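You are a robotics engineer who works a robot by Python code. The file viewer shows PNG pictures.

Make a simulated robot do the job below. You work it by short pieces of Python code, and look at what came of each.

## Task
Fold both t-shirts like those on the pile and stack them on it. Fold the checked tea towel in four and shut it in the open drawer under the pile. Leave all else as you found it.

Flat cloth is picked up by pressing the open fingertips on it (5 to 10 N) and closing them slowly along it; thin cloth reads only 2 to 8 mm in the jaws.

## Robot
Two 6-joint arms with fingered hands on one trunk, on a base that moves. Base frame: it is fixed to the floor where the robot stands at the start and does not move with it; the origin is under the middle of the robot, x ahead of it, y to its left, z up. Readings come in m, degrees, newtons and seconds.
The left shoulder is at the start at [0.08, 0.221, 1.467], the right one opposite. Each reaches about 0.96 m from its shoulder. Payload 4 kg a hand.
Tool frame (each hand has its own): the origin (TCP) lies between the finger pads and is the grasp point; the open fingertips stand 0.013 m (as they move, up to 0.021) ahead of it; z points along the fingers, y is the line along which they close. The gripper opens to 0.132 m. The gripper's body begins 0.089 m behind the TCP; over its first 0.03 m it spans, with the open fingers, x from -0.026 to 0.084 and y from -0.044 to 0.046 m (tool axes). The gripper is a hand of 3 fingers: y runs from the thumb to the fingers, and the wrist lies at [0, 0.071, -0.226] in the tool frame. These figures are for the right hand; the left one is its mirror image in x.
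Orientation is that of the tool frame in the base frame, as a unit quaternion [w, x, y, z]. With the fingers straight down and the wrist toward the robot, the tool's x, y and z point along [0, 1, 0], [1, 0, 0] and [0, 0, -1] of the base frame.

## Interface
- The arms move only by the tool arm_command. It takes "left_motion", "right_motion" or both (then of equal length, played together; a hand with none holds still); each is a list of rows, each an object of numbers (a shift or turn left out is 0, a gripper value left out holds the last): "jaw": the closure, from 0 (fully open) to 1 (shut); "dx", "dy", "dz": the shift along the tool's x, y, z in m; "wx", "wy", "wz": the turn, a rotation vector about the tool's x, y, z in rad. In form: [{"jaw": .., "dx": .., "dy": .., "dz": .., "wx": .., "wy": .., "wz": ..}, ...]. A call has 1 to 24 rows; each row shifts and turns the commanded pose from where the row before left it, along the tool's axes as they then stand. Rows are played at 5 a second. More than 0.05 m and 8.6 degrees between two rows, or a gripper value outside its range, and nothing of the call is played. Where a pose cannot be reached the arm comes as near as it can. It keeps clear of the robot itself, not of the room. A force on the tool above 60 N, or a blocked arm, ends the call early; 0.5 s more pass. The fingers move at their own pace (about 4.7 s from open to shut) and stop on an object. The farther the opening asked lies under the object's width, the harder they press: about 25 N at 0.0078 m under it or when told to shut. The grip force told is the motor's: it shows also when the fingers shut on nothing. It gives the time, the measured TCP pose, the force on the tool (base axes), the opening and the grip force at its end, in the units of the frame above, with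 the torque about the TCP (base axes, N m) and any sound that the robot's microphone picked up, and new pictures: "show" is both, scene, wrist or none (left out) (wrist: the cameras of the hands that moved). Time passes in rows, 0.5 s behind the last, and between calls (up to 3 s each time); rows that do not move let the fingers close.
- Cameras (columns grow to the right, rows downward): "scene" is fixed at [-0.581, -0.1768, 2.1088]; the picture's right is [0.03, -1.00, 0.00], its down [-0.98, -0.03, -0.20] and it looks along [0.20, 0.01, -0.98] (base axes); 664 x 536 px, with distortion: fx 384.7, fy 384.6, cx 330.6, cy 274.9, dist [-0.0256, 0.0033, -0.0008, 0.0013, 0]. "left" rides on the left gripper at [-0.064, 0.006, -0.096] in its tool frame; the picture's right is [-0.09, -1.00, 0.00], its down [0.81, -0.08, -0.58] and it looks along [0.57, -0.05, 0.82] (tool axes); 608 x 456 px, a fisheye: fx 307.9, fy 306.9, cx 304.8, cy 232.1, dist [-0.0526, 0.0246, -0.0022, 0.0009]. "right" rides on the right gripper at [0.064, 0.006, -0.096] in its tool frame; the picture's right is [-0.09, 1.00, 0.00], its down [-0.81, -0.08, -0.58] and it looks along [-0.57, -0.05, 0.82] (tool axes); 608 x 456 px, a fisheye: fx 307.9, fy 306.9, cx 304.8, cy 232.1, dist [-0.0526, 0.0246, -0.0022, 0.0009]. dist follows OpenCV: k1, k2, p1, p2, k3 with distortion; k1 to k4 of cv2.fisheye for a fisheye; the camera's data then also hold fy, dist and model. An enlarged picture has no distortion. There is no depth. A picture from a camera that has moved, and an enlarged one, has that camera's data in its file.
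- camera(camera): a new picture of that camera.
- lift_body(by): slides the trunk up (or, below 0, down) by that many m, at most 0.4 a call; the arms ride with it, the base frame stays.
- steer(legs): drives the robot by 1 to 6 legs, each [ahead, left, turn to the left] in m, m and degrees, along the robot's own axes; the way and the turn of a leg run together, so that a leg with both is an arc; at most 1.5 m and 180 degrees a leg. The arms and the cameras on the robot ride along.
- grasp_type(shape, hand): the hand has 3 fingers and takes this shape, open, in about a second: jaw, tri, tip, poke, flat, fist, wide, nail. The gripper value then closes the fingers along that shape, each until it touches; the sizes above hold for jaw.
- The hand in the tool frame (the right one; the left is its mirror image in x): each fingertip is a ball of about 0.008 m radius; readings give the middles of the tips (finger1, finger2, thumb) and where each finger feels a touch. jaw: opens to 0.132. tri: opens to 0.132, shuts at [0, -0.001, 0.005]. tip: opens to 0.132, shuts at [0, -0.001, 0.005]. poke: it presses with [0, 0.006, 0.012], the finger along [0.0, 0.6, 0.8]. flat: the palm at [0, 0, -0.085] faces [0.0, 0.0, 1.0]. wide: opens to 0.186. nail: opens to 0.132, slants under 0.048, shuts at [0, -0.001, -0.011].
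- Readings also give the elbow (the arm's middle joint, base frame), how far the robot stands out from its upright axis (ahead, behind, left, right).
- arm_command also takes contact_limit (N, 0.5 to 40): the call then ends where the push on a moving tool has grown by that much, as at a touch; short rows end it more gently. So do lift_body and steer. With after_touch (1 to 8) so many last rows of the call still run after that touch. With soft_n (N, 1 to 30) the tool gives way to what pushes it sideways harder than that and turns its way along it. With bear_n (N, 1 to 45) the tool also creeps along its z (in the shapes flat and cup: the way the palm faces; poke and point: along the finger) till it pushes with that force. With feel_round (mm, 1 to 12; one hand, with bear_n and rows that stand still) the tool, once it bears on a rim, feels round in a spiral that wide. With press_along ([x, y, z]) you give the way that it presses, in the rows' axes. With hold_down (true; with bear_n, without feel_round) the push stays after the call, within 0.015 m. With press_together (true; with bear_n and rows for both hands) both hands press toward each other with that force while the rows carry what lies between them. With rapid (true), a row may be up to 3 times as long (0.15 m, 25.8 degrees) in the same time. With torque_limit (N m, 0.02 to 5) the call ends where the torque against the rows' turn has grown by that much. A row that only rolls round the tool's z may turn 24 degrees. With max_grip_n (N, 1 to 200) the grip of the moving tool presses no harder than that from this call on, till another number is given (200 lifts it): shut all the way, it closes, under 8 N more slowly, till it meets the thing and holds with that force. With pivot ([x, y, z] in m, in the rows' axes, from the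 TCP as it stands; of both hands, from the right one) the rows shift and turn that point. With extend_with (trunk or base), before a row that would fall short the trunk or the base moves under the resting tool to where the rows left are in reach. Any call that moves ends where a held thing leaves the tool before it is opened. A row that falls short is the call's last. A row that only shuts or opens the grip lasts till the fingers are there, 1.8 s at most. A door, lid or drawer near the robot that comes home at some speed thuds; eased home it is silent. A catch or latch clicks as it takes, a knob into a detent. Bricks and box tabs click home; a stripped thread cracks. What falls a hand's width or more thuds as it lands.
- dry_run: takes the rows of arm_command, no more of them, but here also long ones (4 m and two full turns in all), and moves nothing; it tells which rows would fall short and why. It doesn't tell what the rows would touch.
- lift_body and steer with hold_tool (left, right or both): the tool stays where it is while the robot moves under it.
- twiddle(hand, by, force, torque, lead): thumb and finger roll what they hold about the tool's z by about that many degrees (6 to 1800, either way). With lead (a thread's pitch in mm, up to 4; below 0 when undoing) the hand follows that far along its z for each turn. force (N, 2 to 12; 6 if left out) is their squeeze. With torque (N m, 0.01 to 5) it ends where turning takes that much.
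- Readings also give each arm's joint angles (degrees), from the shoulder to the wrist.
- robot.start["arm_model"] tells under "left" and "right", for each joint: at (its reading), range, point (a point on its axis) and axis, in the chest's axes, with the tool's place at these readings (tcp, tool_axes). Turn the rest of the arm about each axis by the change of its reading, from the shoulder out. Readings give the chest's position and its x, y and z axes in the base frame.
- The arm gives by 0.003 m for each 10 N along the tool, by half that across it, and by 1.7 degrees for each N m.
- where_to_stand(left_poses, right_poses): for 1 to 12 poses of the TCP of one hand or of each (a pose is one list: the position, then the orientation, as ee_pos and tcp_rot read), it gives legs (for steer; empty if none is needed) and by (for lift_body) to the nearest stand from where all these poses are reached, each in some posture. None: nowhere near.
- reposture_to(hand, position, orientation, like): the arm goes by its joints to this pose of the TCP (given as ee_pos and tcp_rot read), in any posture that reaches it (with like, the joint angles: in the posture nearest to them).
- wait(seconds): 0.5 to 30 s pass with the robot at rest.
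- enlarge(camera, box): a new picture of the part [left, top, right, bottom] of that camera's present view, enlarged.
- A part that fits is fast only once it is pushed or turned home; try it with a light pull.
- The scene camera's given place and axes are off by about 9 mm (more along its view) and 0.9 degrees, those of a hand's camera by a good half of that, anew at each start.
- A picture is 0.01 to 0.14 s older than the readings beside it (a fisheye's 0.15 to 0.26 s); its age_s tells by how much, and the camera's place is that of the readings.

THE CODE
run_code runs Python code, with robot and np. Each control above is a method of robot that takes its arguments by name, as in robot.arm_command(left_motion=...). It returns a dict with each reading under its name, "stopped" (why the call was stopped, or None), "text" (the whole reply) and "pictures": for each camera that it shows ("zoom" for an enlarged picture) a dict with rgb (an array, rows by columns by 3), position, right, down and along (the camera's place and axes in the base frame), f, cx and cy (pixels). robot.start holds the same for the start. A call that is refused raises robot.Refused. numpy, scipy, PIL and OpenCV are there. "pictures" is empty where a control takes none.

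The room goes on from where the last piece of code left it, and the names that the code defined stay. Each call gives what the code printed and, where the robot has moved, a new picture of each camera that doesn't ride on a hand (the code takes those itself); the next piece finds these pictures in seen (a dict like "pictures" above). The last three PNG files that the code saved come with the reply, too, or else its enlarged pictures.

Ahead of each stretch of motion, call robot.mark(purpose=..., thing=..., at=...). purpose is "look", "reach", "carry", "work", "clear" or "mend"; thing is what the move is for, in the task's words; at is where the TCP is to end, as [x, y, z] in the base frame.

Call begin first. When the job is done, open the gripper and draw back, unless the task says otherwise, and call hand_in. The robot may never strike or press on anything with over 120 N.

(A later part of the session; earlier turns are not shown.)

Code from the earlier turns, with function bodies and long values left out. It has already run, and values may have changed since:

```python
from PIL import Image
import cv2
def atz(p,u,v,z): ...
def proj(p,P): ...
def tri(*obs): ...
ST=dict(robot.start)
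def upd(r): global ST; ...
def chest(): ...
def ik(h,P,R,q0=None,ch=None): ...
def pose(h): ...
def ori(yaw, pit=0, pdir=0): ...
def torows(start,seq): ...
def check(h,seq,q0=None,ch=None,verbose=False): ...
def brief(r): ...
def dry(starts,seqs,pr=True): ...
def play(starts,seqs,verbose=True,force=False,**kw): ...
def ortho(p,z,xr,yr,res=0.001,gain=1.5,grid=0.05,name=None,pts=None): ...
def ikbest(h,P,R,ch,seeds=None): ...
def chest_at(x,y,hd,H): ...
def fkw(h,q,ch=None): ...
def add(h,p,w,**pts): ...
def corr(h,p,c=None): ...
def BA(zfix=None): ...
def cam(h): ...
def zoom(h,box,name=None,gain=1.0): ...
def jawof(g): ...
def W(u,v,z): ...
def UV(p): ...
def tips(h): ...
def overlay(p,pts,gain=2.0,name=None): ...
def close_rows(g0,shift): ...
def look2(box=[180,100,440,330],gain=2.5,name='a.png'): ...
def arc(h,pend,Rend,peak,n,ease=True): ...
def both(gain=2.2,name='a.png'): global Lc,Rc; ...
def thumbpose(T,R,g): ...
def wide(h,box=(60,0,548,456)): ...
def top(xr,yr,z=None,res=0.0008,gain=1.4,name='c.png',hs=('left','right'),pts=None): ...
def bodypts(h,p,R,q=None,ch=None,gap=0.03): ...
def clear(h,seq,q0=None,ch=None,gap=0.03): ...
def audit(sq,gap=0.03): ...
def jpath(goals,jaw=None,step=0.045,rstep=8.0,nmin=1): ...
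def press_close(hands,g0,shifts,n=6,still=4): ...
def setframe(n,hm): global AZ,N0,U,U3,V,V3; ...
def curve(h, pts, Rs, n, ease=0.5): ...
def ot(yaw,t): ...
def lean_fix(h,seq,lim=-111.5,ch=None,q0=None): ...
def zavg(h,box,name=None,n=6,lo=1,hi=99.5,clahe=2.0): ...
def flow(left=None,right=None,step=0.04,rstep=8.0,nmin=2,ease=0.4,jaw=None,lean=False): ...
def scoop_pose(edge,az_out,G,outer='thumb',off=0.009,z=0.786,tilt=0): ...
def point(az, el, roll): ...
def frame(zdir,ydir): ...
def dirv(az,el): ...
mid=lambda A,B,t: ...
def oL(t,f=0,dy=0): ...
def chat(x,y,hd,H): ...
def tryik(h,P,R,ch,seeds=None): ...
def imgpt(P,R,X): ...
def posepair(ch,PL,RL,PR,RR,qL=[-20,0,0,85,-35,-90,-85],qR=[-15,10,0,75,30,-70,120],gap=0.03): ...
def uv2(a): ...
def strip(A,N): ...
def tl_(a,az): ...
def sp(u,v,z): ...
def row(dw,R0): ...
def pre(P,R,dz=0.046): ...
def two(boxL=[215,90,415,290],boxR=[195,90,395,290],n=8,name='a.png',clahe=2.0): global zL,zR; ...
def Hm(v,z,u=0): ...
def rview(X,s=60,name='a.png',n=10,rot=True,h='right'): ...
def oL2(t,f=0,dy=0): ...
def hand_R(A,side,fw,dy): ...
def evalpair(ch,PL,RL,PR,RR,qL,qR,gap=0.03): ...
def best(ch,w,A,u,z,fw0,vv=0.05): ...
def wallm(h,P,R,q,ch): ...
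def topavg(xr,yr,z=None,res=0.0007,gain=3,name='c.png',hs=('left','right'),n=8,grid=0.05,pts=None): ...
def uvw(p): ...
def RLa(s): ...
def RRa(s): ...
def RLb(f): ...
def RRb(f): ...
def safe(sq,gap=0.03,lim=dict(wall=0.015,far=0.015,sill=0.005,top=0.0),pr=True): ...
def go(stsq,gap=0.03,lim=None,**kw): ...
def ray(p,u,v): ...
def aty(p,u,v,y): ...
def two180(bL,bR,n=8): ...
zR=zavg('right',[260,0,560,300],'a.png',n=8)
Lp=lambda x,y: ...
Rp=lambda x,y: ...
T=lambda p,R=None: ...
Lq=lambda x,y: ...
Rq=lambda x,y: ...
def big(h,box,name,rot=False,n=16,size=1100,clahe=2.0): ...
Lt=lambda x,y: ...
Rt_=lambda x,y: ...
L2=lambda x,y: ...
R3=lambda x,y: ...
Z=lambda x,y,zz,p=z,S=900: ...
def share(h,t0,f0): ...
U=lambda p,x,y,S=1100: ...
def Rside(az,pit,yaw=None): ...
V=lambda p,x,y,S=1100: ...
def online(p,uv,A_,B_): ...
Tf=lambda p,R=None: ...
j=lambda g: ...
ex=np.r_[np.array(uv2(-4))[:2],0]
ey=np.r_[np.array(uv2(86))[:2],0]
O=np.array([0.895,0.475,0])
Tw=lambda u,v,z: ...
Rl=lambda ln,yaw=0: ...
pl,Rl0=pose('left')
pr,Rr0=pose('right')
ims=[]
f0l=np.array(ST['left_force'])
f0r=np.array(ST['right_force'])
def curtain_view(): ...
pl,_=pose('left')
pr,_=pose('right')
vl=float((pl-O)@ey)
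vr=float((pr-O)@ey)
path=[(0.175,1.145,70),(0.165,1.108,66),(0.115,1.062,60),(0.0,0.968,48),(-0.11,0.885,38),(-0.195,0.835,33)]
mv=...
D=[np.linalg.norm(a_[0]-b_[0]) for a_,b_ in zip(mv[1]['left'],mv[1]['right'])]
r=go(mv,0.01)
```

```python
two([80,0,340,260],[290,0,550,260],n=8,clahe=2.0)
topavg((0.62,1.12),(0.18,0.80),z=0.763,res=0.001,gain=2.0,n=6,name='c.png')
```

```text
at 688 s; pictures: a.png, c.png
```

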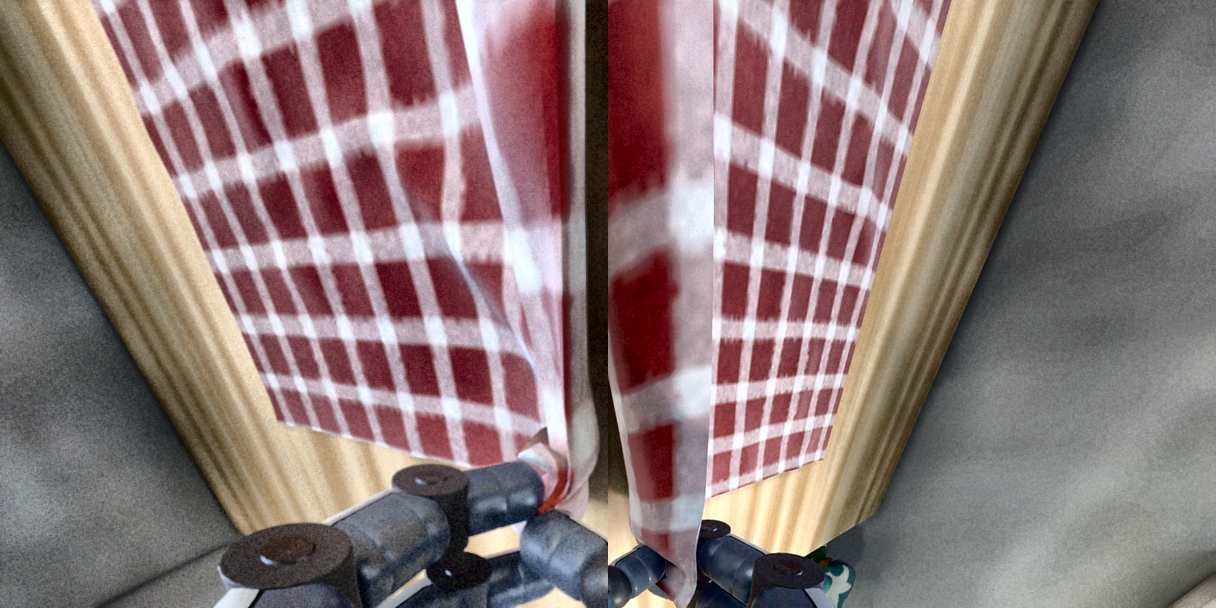

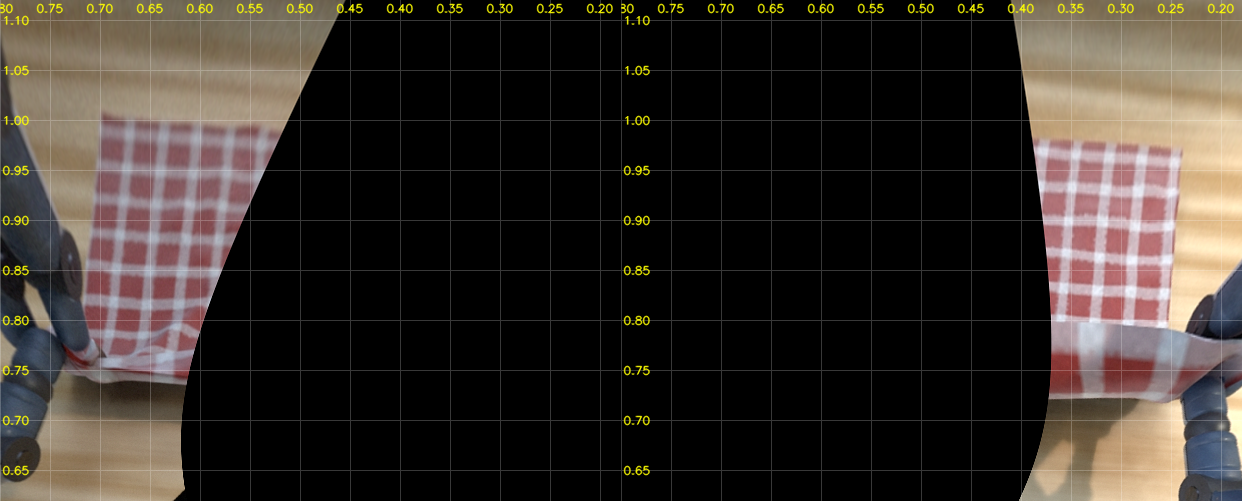

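```python
path=[(-0.16,0.872,37),(-0.10,0.895,38),(-0.04,0.89,36),(0.015,0.858,30),(0.048,0.815,24)]
mv=flow(left=[(Tw(u,vl,z_),Rl(ln,-10)) for u,z_,ln in path],right=[(Tw(u,vr,z_),Rl(ln,0)) for u,z_,ln in path],step=0.018,rstep=5,ease=0.3,lean=True)
print(check('left',mv[1]['left']));print(check('right',mv[1]['right']))
robot.mark(purpose='work',thing='tea towel, first fold',at=[float(x) for x in Tw(0.066,vr,0.78)])
r=go(mv,0.01)
both(2.0,'a.png')
topavg((0.74,1.10),(0.18,0.80),z=0.763,res=0.001,gain=2.0,n=6,name='c.png')
```

```text
lean [0. 0. 0. 0. 0. 2. 2. 4. 4. 4. 4. 4. 6. 6. 6. 4. 4. 4. 4. 2. 2. 0.]
lean [0. 0. 0. 2. 2. 2. 4. 4. 4. 6. 6. 6. 6. 6. 6. 6. 6. 4. 4. 4. 2. 1.]
(0.0, np.float64(4.8), array([   4.,   21.,    0.,   75.,   -8., -110.,  -14.]), array([   4.,  -21.,    0.,   75.,   -8., -111.,  -19.]), array([   8.,   21.,    0.,  127.,   -7., -108.,  -14.]))
(0.0, np.float64(4.8), array([  -7.,   21.,    0.,   74.,    2., -111.,    8.]), array([ -15.,  -20.,    0.,   74.,    0., -111.,    8.]), array([  -7.,   21.,    0.,  126.,    2., -109.,   16.]))
left 22 {'wall': 0.15, 'far': 0.253, 'sill': 0.225, 'top': 0.061, 'ik': 0.0} [   4.   21.    0.   75.   -8. -110.  -14.]
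right 22 {'wall': 0.534, 'far': 0.255, 'sill': 0.225, 'top': 0.06, 'ik': 0.0} [  -7.   21.    0.   74.    2. -111.    8.]
between 0.252
t=692.7 stopped=None
 left p=[0.9586, 0.6863, 0.8139] F=[-1.6, -0.2, 0.2] gap=0.0059 gf=24.9 q=[4.2, 20.5, 0.0, 75.9, -7.8, -110.8, -14.2]
 right p=[0.9284, 0.2636, 0.8136] F=[-1.2, -2.0, -0.7] gap=0.0028 gf=25.2 q=[-7.5, 20.7, 0.0, 75.6, 2.2, -111.1, 8.0]
at 693 s; pictures: scene, a.png, c.png
```

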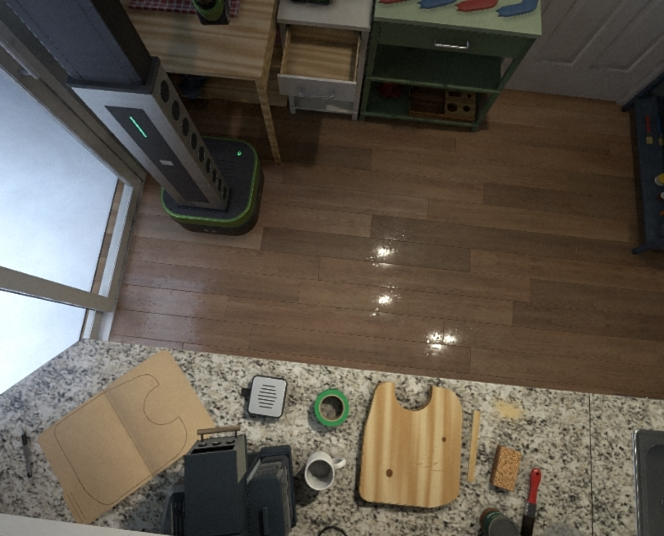

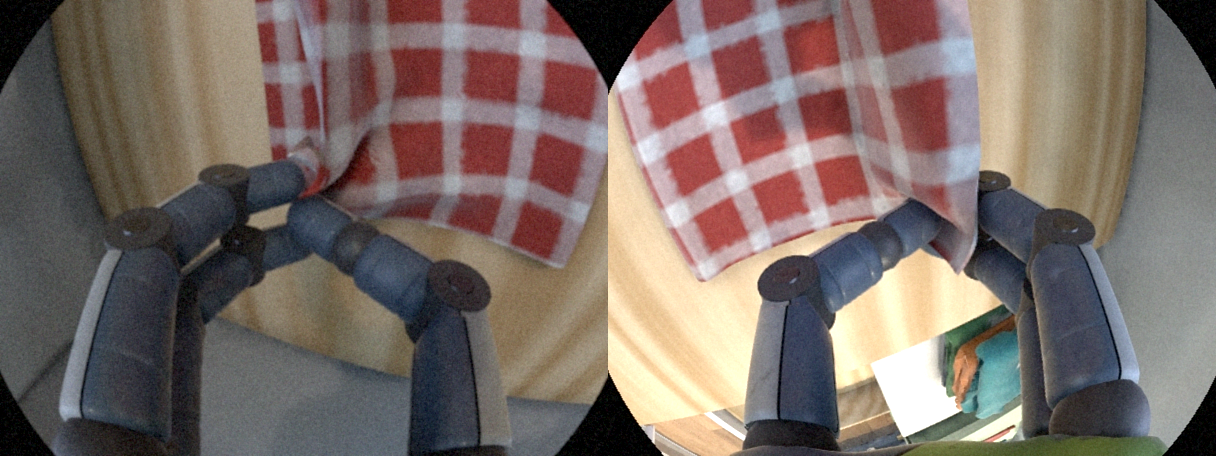

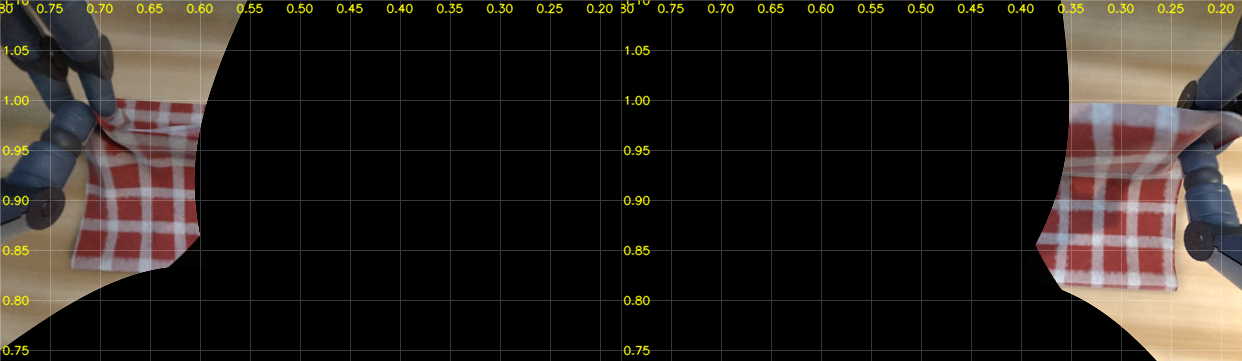

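```python
mv=flow(left=[(Tw(0.058,vl,0.797),Rl(20,-10)),(Tw(0.063,vl-0.002,0.781),Rl(17,-10))],right=[(Tw(0.061,vr,0.797),Rl(20,0)),(Tw(0.067,vr+0.001,0.781),Rl(17,0))],step=0.009,rstep=4,ease=0.3,lean=True)
r=go(mv,0.01);print(tips('left'),tips('right'))
two([170,30,450,310],[200,30,480,310],n=5)
```

```text
lean [0. 0. 0. 0. 0.]
lean [0. 0. 0. 0. 0.]
left 5 {'wall': 0.148, 'far': 0.23, 'sill': 0.18, 'top': 0.035, 'ik': 0.0} [   3.   30.    0.   56.   -8. -108.  -13.]
right 5 {'wall': 0.533, 'far': 0.224, 'sill': 0.174, 'top': 0.035, 'ik': 0.0} [  -7.   31.    0.   53.    3. -107.    7.]
between 0.249
t=694.4 stopped=None
 left p=[0.9721, 0.6818, 0.7815] F=[-1.2, 0.2, 0.8] gap=0.0059 gf=24.6 q=[3.6, 29.0, 0.0, 57.6, -8.0, -108.3, -13.8]
 right p=[0.9469, 0.2626, 0.7813] F=[-1.2, -1.3, 0.0] gap=0.0028 gf=25.2 q=[-6.8, 30.9, 0.0, 54.4, 3.1, -108.1, 7.2]
[[0.9793 0.6682 0.7799]
 [0.9772 0.6937 0.7821]
 [0.9701 0.6827 0.7813]] [[0.9539 0.2739 0.78  ]
 [0.9523 0.2498 0.7796]
 [0.9452 0.2631 0.7825]]
at 694 s; pictures: scene, a.png
```

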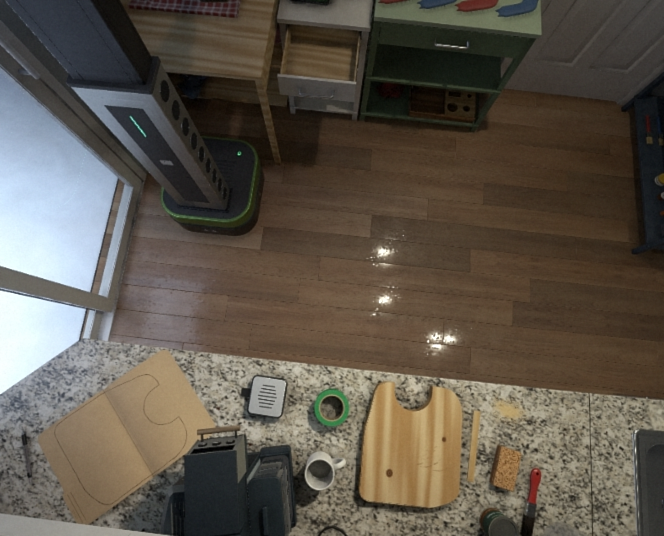

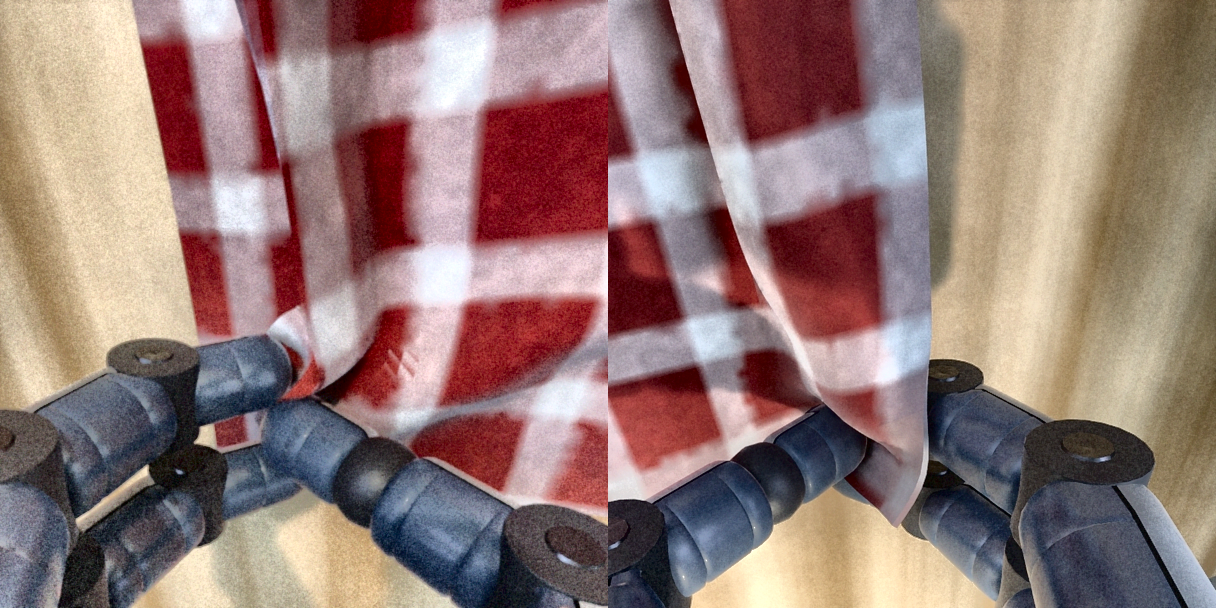

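```python
robot.mark(purpose='clear',thing='tea towel',at=[0.96,0.27,0.90])
pl,Rl0=pose('left');pr,Rr0=pose('right');G=0.034
sq={'left':[],'right':[]}
for du,dv,dz,dl in [(0.004,0,0,0),(0.009,0.001,0.001,0),(0.014,0.002,0.002,0),(0.021,0.004,0.004,0),(0.030,0.006,0.009,2),(0.036,0.007,0.022,5),(0.036,0.005,0.045,9),(0.03,0.0,0.07,13),(0.02,-0.005,0.095,17)]:
    sq['left'].append([pl+ex*du+ey*dv*1.5+[0,0,dz],tl_(dl,-4)@Rl0,jawof(G)]);sq['right'].append([pr+ex*du-ey*dv+[0,0,dz],tl_(dl,-4)@Rr0,jawof(G)])
print(check('left',sq['left']),check('right',sq['right']))
r=go(({'left':(pl,Rl0),'right':(pr,Rr0)},sq),G)
two([220,20,520,320],[100,20,400,320],n=6)
topavg((0.76,1.06),(0.18,0.80),z=0.766,res=0.001,gain=2.0,n=6,name='c.png')
```

```text
(0.0, np.float64(10.0), array([   3.,   20.,    0.,   85.,   -7., -110.,  -13.]), array([   3.,   20.,    0.,   50.,   -8., -110.,  -14.]), array([   5.,   34.,    0.,   85.,   -7., -104.,  -13.])) (0.0, np.float64(10.0), array([  -8.,   22.,    0.,   83.,    1., -111.,    8.]), array([  -8.,   22.,    0.,   46.,    1., -111.,    6.]), array([  -6.,   36.,    0.,   83.,    3., -104.,    8.]))
left 9 {'wall': 0.14, 'far': 0.196, 'sill': 0.159, 'top': 0.034, 'ik': 0.0} [   3.   20.    0.   85.   -7. -110.  -13.]
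right 9 {'wall': 0.528, 'far': 0.192, 'sill': 0.152, 'top': 0.034, 'ik': 0.0} [  -8.   22.    0.   83.    1. -111.    8.]
between 0.237
t=696.8 stopped=None
 left p=[0.9916, 0.6725, 0.8764] F=[-2.1, -0.1, -0.5] gap=0.0341 gf=0.0 q=[3.0, 20.2, 0.0, 85.2, -7.2, -110.2, -13.7]
 right p=[0.968, 0.2667, 0.8765] F=[-1.4, -3.3, -1.1] gap=0.0347 gf=0.0 q=[-8.0, 22.0, 0.0, 82.7, 1.2, -110.7, 8.2]
at 697 s; pictures: scene, a.png, c.png
```

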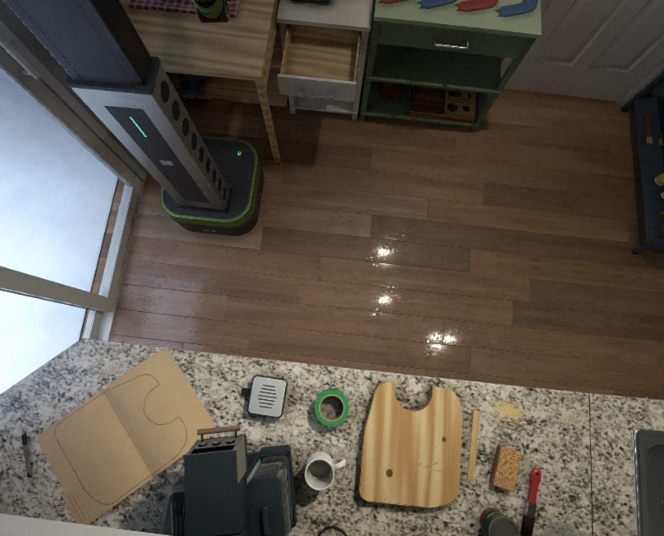

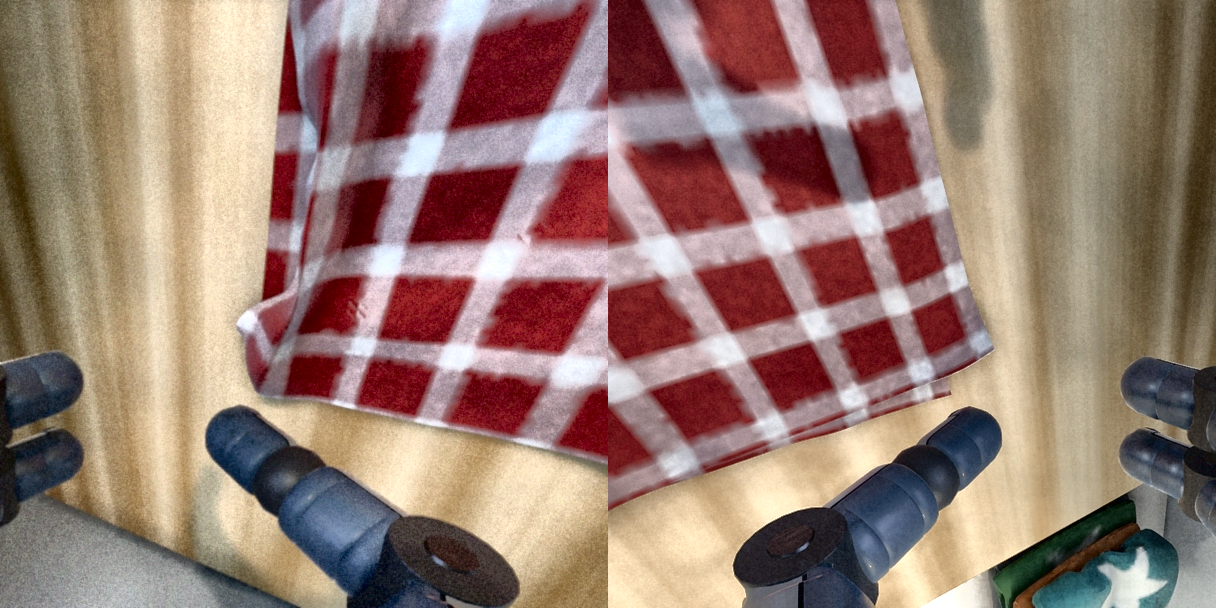

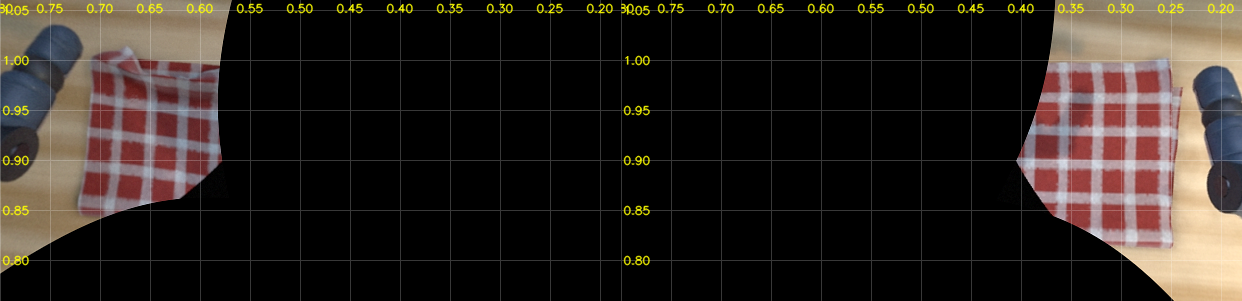

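```python
t1=big('left',[300,90,440,230],'a.png',False,n=14,size=1000)
t2=big('left',[310,0,450,140],'b.png',False,n=14,size=1000)
both(2.0,'c.png')
```

```text
at 697 s; pictures: a.png, b.png, c.png
```

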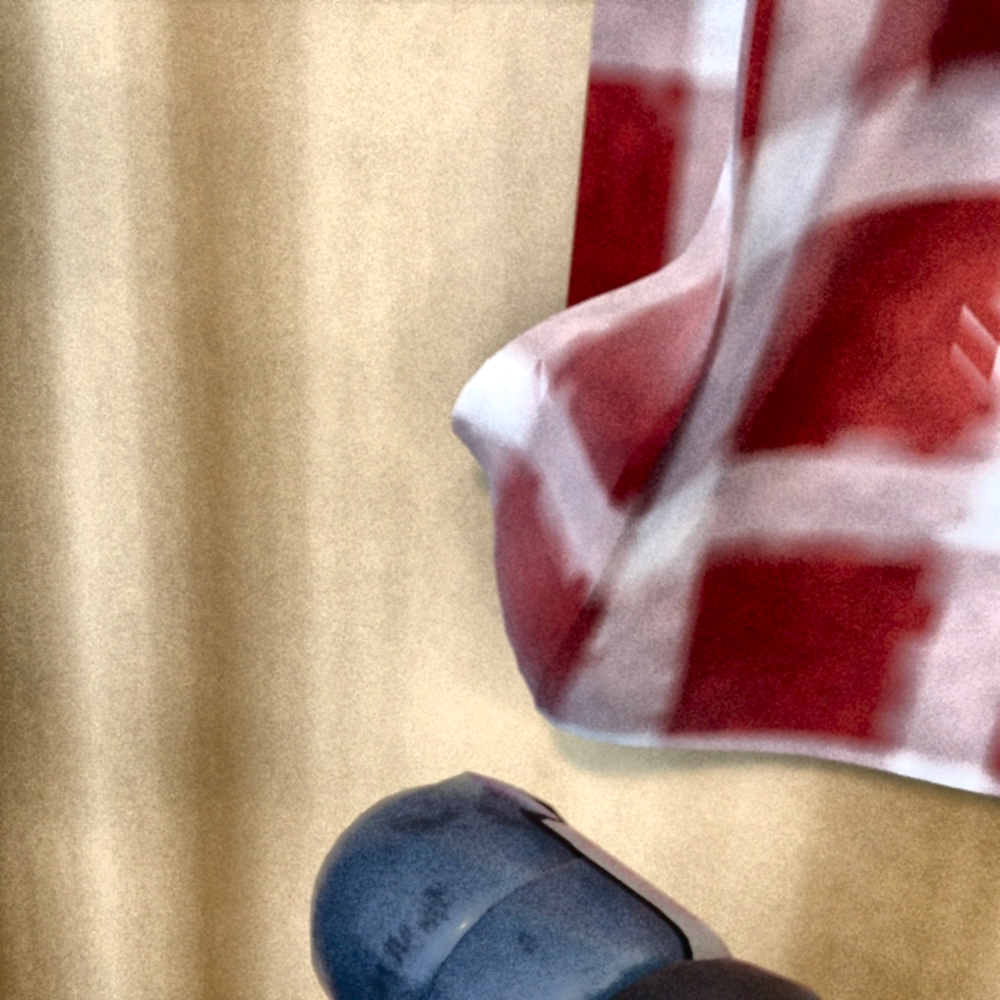

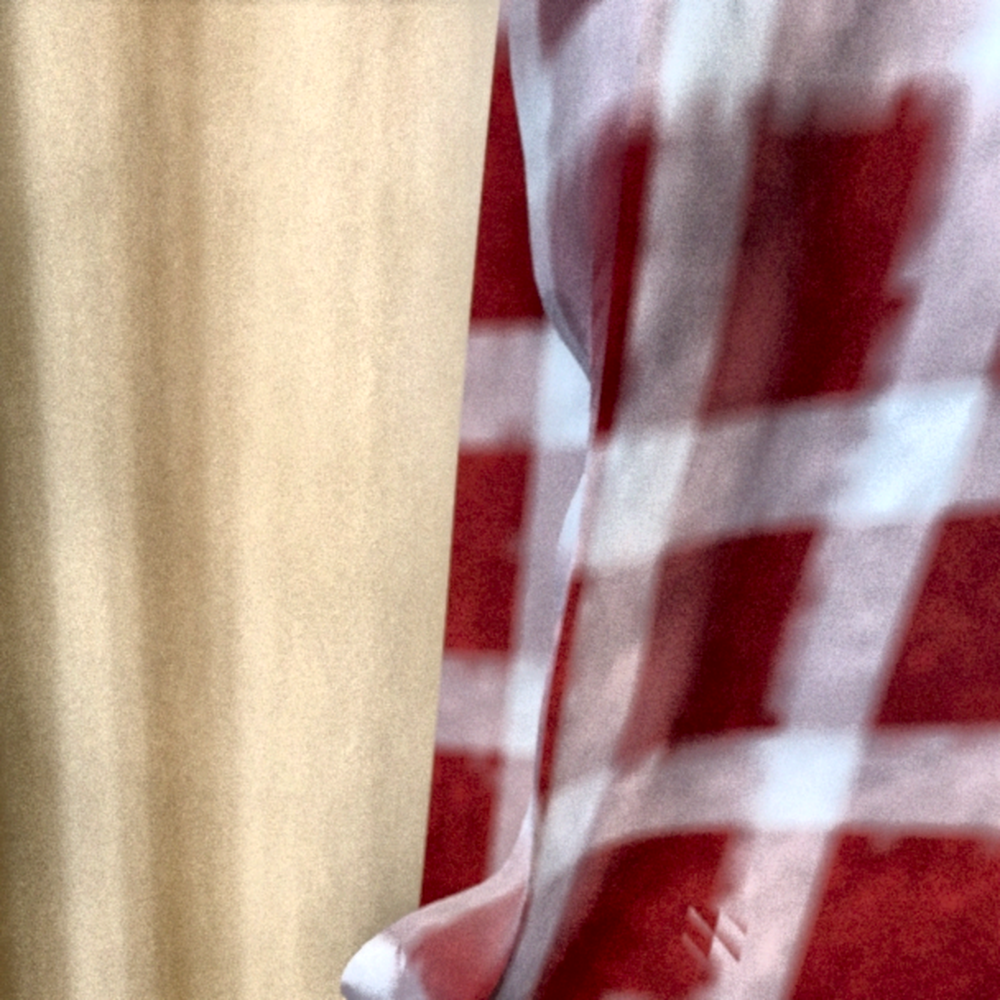

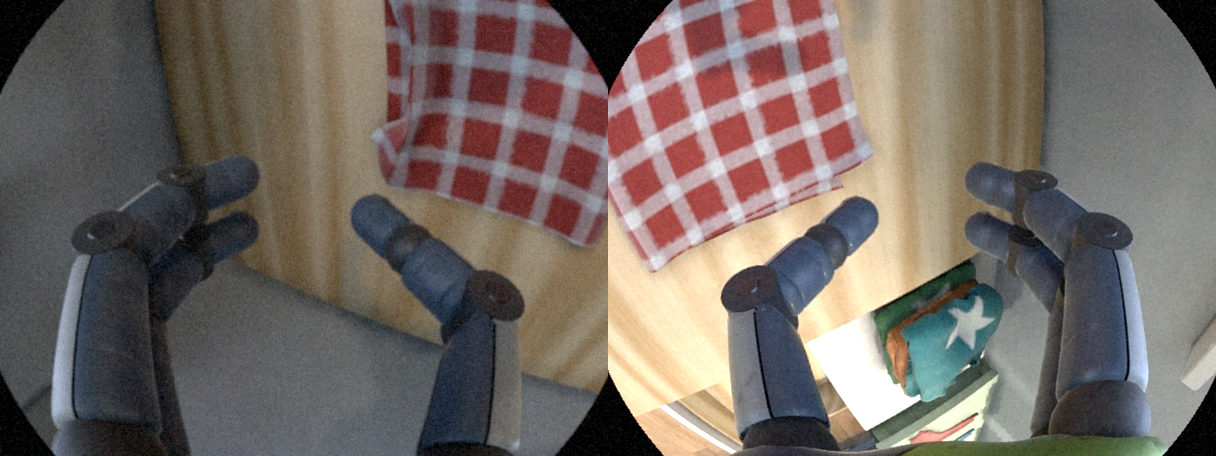

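```python
c0=chest()
for dx in (0.0,0.045,0.07):
    c_=(c0[0]+ex*dx,c0[1]);print('dx',dx)
    print('  R',[(lambda q,e:(q.round().astype(int).tolist(),round(e,3)))(*ik('right',[0.992,0.28,z_],ori(-94),[0,30,0,50,40,-80,70],c_)) for z_ in (0.772,0.82)])
    print('  L',[(ln,)+(lambda q,e:(q.round().astype(int).tolist(),round(e,3)))(*ik('left',[0.982,0.652,0.777],Rl(ln,-10),[0,30,0,50,-10,-100,-10],c_)) for ln in (6,12,18)])
    for yl,lnl,yr in [(-94,0,-94),(-94,15,-94),(86,15,-94),(86,25,-94),(-130,10,-94)]:
        ql,el,qr,er,d=evalpair(c_,np.array([0.845,0.478,0.775]),tl_(lnl,-4)@ori(yl),np.array([0.965,0.470,0.773]),ori(yr),[-20,10,0,80,-40,-80,-70] if yl<0 else [-20,10,0,80,40,-80,90],[-20,30,0,50,40,-80,100])
        print('   B',yl,lnl,ql.round(),round(el,3),qr.round(),round(er,3),round(d,3))
```

```text
dx 0.0
  R [([-2, 46, 0, 23, 42, -73, 77], 0.0), ([-2, 39, 0, 44, 40, -84, 87], 0.0)]
  L [(6, [0, 50, 0, 17, -7, -101, -9], 0.0), (12, [0, 38, 0, 41, -7, -106, -10], 0.0), (18, [0, 31, 0, 53, -7, -105, -10], 0.0)]
   B -94 0 [ -28.   19.    0.   69.  -36. -107.  -67.] 0.0 [-20.  44.   0.  28.  43. -63.  93.] 0.0 -0.038
   B -94 15 [ -32.   11.    0.   80.  -41. -100.  -57.] 0.0 [-20.  44.   0.  28.  43. -63.  93.] 0.0 -0.001
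   B 86 15 [-14.   2.   0.  91.  37. -72.  93.] 0.0 [-20.  44.   0.  28.  43. -63.  93.] 0.0 0.027
   B 86 25 [-15.  -3.   0.  94.  37. -62.  87.] 0.0 [-20.  44.   0.  28.  43. -63.  93.] 0.0 0.048
   B -130 10 [-32.   7.   0.  84. -46. -82. -88.] 0.0 [-20.  44.   0.  28.  43. -63.  93.] 0.0 0.017
dx 0.045
  R [([-2, 31, 0, 51, 40, -82, 86], 0.0), ([-2, 29, 0, 62, 40, -89, 92], 0.0)]
  L [(6, [0, 33, 0, 49, -7, -115, -11], 0.002), (12, [0, 27, 0, 60, -7, -114, -11], 0.0), (18, [0, 22, 0, 67, -7, -111, -11], 0.0)]
   B -94 0 [ -31.   13.    0.   79.  -36. -110.  -66.] 0.0 [-22.  31.   0.  51.  39. -70. 102.] 0.0 -0.049
   B -94 15 [ -35.    5.    0.   87.  -41. -104.  -56.] 0.0 [-22.  31.   0.  51.  39. -70. 102.] 0.0 -0.019
   B 86 15 [-16.  -4.   0.  98.  37. -71.  95.] 0.0 [-22.  31.   0.  51.  39. -70. 102.] 0.0 0.027
   B 86 25 [-18. -10.   0. 101.  36. -61.  89.] 0.0 [-22.  31.   0.  51.  39. -70. 102.] 0.0 0.048
   B -130 10 [-35.   1.   0.  91. -46. -85. -87.] 0.0 [-22.  31.   0.  51.  39. -70. 102.] 0.0 0.001
dx 0.07
  R [([-2, 25, 0, 59, 40, -85, 88], 0.0), ([-2, 24, 0, 69, 40, -92, 94], 0.0)]
  L [(6, [1, 28, 0, 56, -8, -115, -12], 0.017), (12, [1, 22, 0, 67, -7, -115, -12], 0.006), (18, [1, 18, 0, 74, -7, -113, -11], 0.0)]
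   B -94 0 [ -32.    9.    0.   83.  -36. -112.  -66.] 0.0 [-23.  26.   0.  60.  39. -72. 105.] 0.0 -0.05
   B -94 15 [ -37.    2.    0.   91.  -41. -105.  -54.] 0.0 [-23.  26.   0.  60.  39. -72. 105.] 0.0 -0.021
   B 86 15 [-17.  -8.   0. 101.  36. -71.  96.] 0.0 [-23.  26.   0.  60.  39. -72. 105.] 0.0 0.027
   B 86 25 [-19. -13.   0. 104.  36. -59.  90.] 0.0 [-23.  26.   0.  60.  39. -72. 105.] 0.0 0.048
   B -130 10 [-37.  -2.   0.  95. -46. -87. -85.] 0.0 [-23.  26.   0.  60.  39. -72. 105.] 0.0 -0.001
at 697 s; pictures: none, as the robot has not moved
```

```python
robot.mark(purpose='mend',thing='top corners of the tea towel',at=[0.99,0.28,0.775])
mv=flow(left=[([0.978,0.652,0.825],Rl(21,-6))],right=[([0.982,0.278,0.858],tl_(18,-4)@ori(-55)),([0.988,0.283,0.822],ori(-94))],step=0.02,rstep=7,lean=True,jaw={'left':0.03,'right':0.036})
print(check('right',mv[1]['right']),check('left',mv[1]['left']))
r=go(mv,0.036)
t3=big('left',[220,30,460,270],'a.png',False,n=10,size=1000)
t4=big('right',[190,90,430,330],'b.png',False,n=10,size=1000)
topavg((0.90,1.06),(0.20,0.42),z=0.764,res=0.0003,gain=2.0,n=6,name='c.png',hs=('right',),grid=0.02)
```

```text
lean [0. 0. 0. 0. 0. 2. 2. 2. 2. 2. 2. 2. 4. 4. 4. 4. 4. 4.]
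lean [0. 0. 0. 0. 0. 0. 0. 0. 0. 0. 0. 0. 0. 0. 0. 0. 0. 0.]
(0.0, np.float64(5.5), array([ -2.,  38.,   0.,  47.,  40., -85.,  88.]), array([  -8.,   23.,    0.,   47.,    3., -111.,   12.]), array([ -2.,  38.,   0.,  81.,  40., -85.,  88.])) (0.0, np.float64(1.1), array([   1.,   24.,    0.,   72.,   -5., -111.,   -7.]), array([   1.,   21.,    0.,   72.,   -7., -111.,  -13.]), array([   3.,   24.,    0.,   84.,   -5., -110.,   -7.]))
left 18 {'wall': 0.16, 'far': 0.225, 'sill': 0.205, 'top': 0.068, 'ik': 0.0} [   1.   24.    0.   72.   -5. -111.   -7.]
right 18 {'wall': 0.516, 'far': 0.153, 'sill': 0.137, 'top': 0.093, 'ik': 0.0} [ -2.  38.   0.  47.  40. -85.  88.]
between 0.22
t=700.9 stopped=None
 left p=[0.9786, 0.6515, 0.8248] F=[-1.2, 0.0, 0.2] gap=0.0285 gf=0.1 q=[0.9, 23.9, 0.0, 72.6, -4.4, -111.3, -6.6]
 right p=[0.9884, 0.2827, 0.8218] F=[-0.3, 0.5, 0.8] gap=0.0363 gf=0.1 q=[-1.9, 37.8, 0.0, 47.7, 40.2, -85.3, 88.6]
at 701 s; pictures: scene, a.png, b.png, c.png
```

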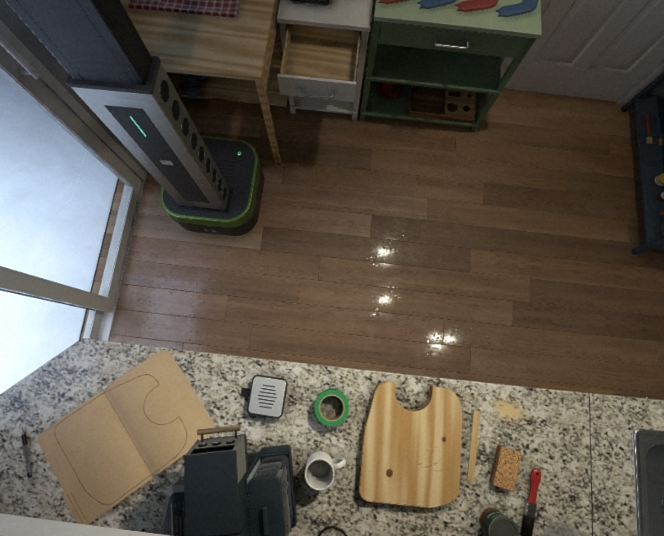

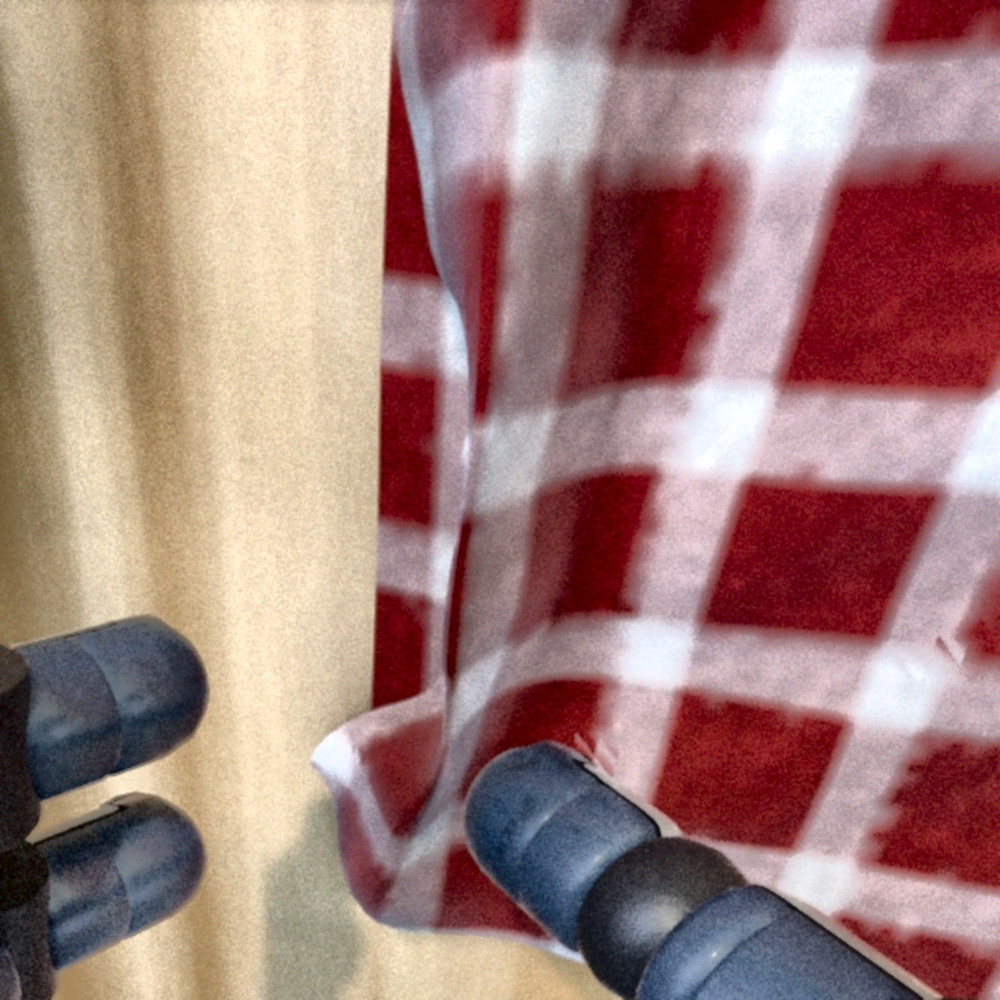

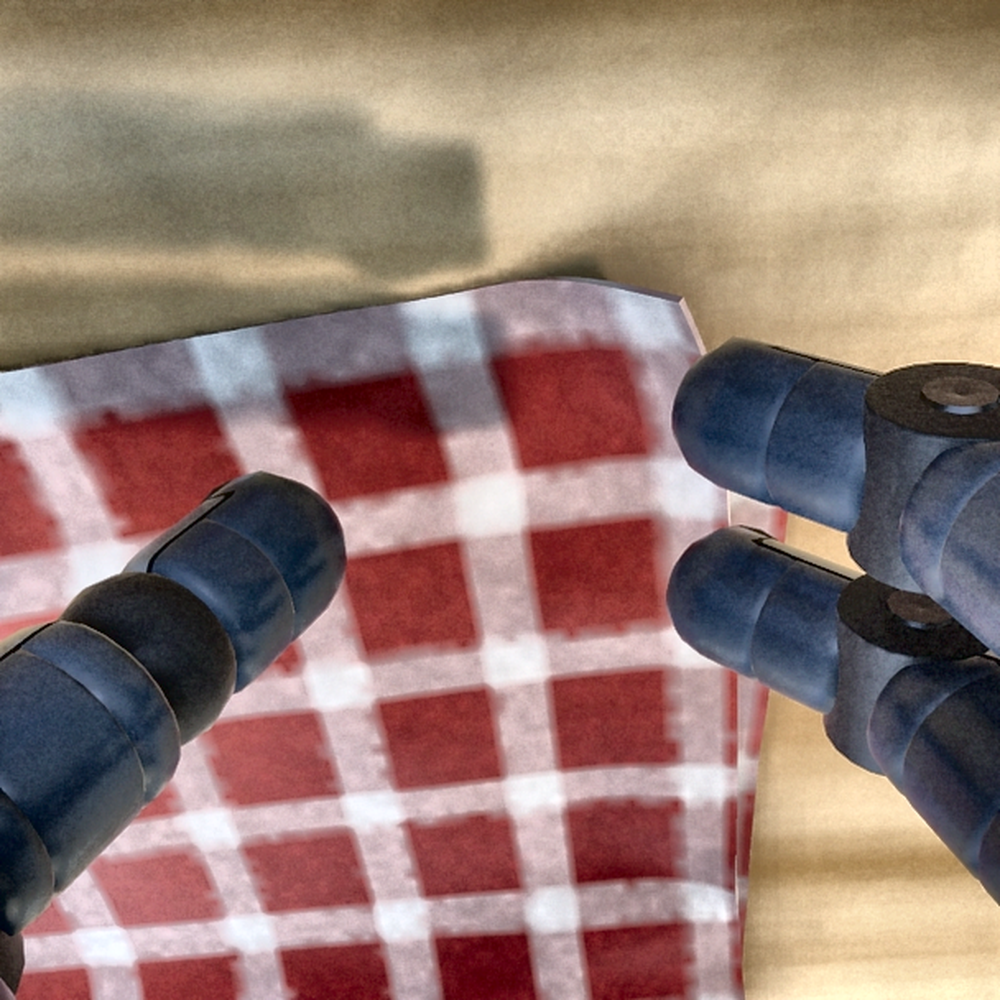

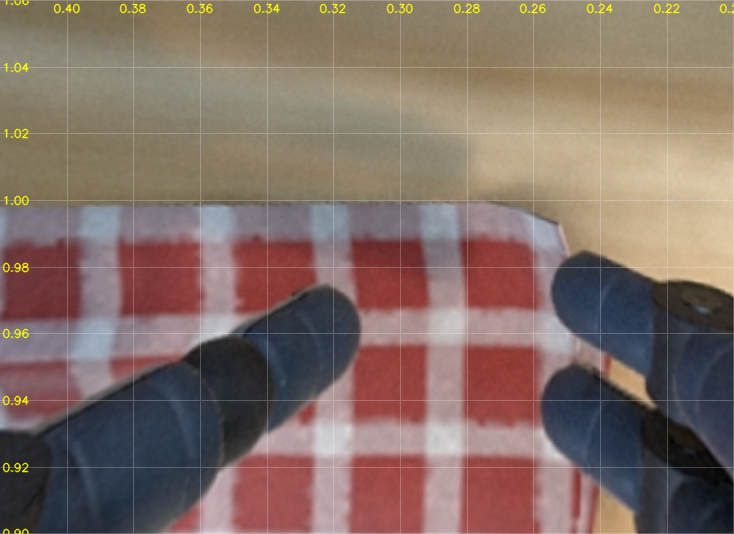

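```python
V1=lambda p,x,y:V(p,x,y,1000)
for n_,a_,b_ in [('bend',(t1,455,415),(t3,311,763)),('side fold',(t1,545,718),(t3,385,925)),('s1x1',(t1,665,520),(t3,425,845)),('s1x2',(t2,565,820),(t3,475,688)),('s1x3',(t2,635,495),(t3,512,460)),('s1x4',(t2,715,50),(t3,560,115)),('s2x2',(t2,808,778),(t3,655,655)),('s2x3',(t2,912,452),(t3,728,428)),('crest3',(t2,592,445),(t3,472,435))]:
    X,e=tri(V1(*a_),V1(*b_));print(n_,X.round(4),e)
print('bottom edge',atz(*V1(t3,378,520),0.763),atz(*V1(t3,385,275),0.763))
print('right corner',tri(V(zR,994-608,349,608),V1(t4,683,298)), tips('right'))
```

```text
bend [1.008  0.6715 0.7766] [0.0007, 0.0007]
side fold [0.9951 0.7016 0.7803] [0.0023, 0.0023]
s1x1 [0.9826 0.6768 0.7876] [0.0009, 0.0009]
s1x2 [0.9742 0.6478 0.7891] [0.0009, 0.0009]
s1x3 [0.9694 0.6172 0.7906] [0.0006, 0.0006]
s1x4 [0.9686 0.5843 0.7794] [0.0006, 0.0006]
s2x2 [0.9524 0.6475 0.7715] [0.0005, 0.0005]
s2x3 [0.9477 0.6175 0.7694] [0.0009, 0.0009]
crest3 [0.9713 0.6127 0.8002] [0.0006, 0.0006]
bottom edge [0.9983 0.6328 0.763 ] [0.9958 0.5991 0.763 ]
right corner (array([0.9981, 0.2552, 0.7769]), [0.0018, 0.0018]) [[0.9981 0.2561 0.8157]
 [0.9741 0.2572 0.8171]
 [0.9897 0.3097 0.8177]]
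at 701 s; pictures: none, as the robot has not moved
```

```python
t0r=np.array(ST['right_ft_torque']);f0r=np.array(ST['right_force'])
mv=flow(left=[([0.974,0.639,0.805],Rl(19,-6)),([0.974,0.638,0.783],Rl(15,-6))],right=[([0.990,0.274,0.80],ori(-93)),([0.990,0.273,0.781],ori(-93))],step=0.012,rstep=5,lean=True)
print(check('right',mv[1]['right']),check('left',mv[1]['left']))
r=go(mv,0.036)
r=upd(robot.arm_command(right_motion=[{}]*6,bear_n=7));brief(r);print(tips('right'),tips('left'));share('right',t0r,f0r)
two([190,90,430,330],[190,90,430,330],n=4)
```

```text
lean [2. 2. 0. 0. 0.]
lean [0. 0. 0. 0. 0.]
(0.0, np.float64(3.9), array([ -1.,  43.,   0.,  31.,  41., -77.,  79.]), array([ -2.,  39.,   0.,  31.,  40., -84.,  79.]), array([ -1.,  43.,   0.,  45.,  41., -77.,  87.])) (0.0, np.float64(6.5), array([  -1.,   32.,    0.,   52.,   -4., -109.,   -5.]), array([  -1.,   24.,    0.,   52.,   -4., -111.,   -6.]), array([   0.,   32.,    0.,   72.,   -4., -109.,   -5.]))
left 5 {'wall': 0.168, 'far': 0.216, 'sill': 0.166, 'top': 0.038, 'ik': 0.0} [  -1.   32.    0.   52.   -4. -109.   -5.]
right 5 {'wall': 0.528, 'far': 0.15, 'sill': 0.133, 'top': 0.052, 'ik': 0.0} [ -1.  43.   0.  31.  41. -77.  79.]
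between 0.217
t=703.0 stopped=None
 left p=[0.9744, 0.6382, 0.7829] F=[-1.1, 0.1, 1.4] gap=0.0285 gf=0.1 q=[-0.4, 31.7, 0.0, 53.3, -3.8, -109.5, -5.7]
 right p=[0.9901, 0.2729, 0.7811] F=[0.0, 0.2, 1.0] gap=0.0363 gf=0.0 q=[-1.1, 41.7, 0.0, 33.5, 40.8, -78.3, 80.0]
t=704.6 stopped=None
 left p=[0.9742, 0.6383, 0.7829] F=[-1.2, 0.0, 1.3] gap=0.0282 gf=0.0 q=[-0.4, 31.7, 0.0, 53.2, -3.8, -109.4, -5.7]
 right p=[0.9907, 0.2735, 0.7754] F=[-0.8, -0.6, 5.4] gap=0.0366 gf=0.1 q=[-1.1, 43.3, 0.0, 29.4, 41.3, -76.5, 78.3]
[[1.0011 0.2472 0.7695]
 [0.9771 0.2476 0.7707]
 [0.9914 0.3005 0.7711]] [[0.9956 0.6225 0.7831]
 [0.9994 0.6464 0.783 ]
 [0.9528 0.6418 0.7723]]
right force tool [-0.4  1.1 -4.6] torque tool [ 0.238 -0.061 -0.029] centre of pressure y -0.0546
at 705 s; pictures: scene, a.png
```

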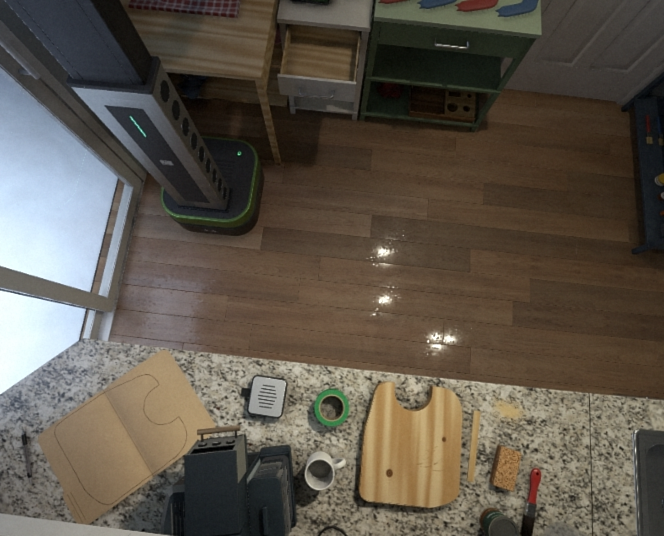

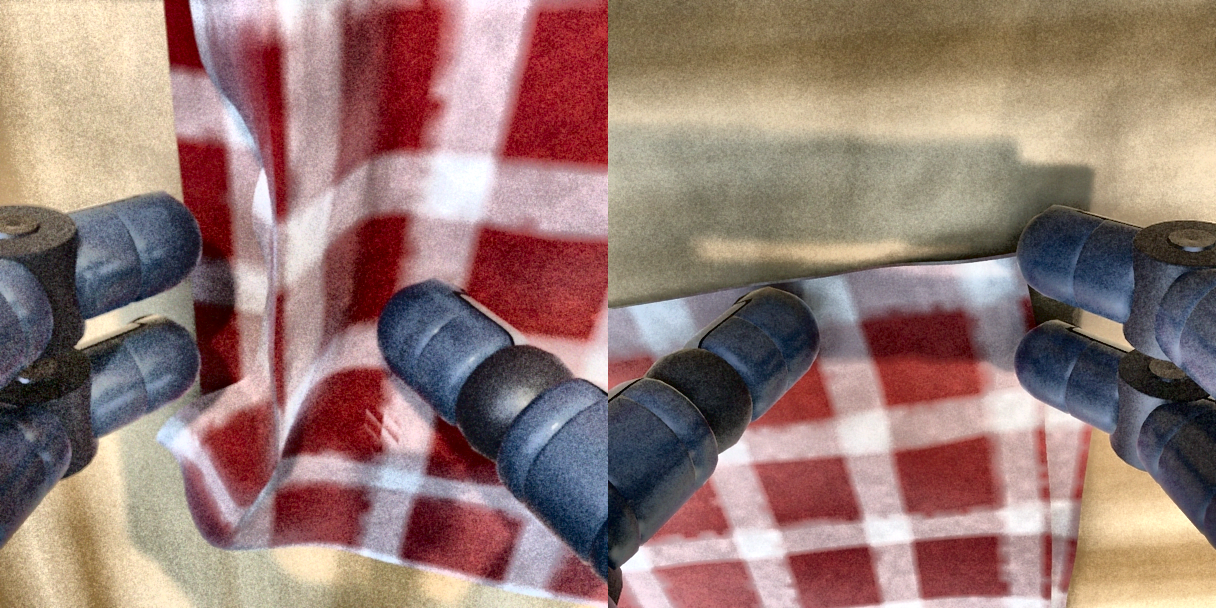

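```python
rows=close_rows(0.0285,-0.003)
for x in rows:
    if 'dy' in x: x['dz']=-x['dy']*0.8
r=upd(robot.arm_command(left_motion=rows));brief(r);print(r['left_fingertips'])
r=press_close(['right'],0.036,{'right':-0.014},n=8,still=1);print(r['right_fingertips'])
two([190,90,430,330],[190,90,430,330],n=4)
```

```text
t=708.5 stopped=None
 left p=[0.9721, 0.6381, 0.7809] F=[-0.7, -0.4, 1.9] gap=0.0 gf=24.6 q=[-0.4, 31.3, 0.0, 53.5, -3.8, -109.3, -5.7]
 right p=[0.9908, 0.2735, 0.7756] F=[-1.2, -0.5, 5.8] gap=0.0353 gf=0.1 q=[-1.1, 43.4, 0.0, 29.3, 41.3, -76.5, 78.2]
[[-0.0127, 0.0048, 0.006], [0.0109, 0.0048, 0.0061], [-0.0003, -0.006, 0.0047]]
t=711.1 stopped=None
 left p=[0.9716, 0.638, 0.7807] F=[-0.4, -0.3, 1.8] gap=0.0 gf=24.7 q=[-0.4, 31.3, 0.0, 53.4, -3.8, -109.2, -5.6]
 right p=[0.9925, 0.2875, 0.772] F=[-0.3, -2.6, 9.2] gap=0.0071 gf=25.0 q=[-2.5, 45.1, 0.0, 25.3, 41.6, -73.9, 77.9]
[[0.012, 0.0021, 0.0013], [-0.0127, 0.0079, 0.0035], [0.0, -0.0024, -0.0007]]
at 711 s; pictures: scene, a.png
```

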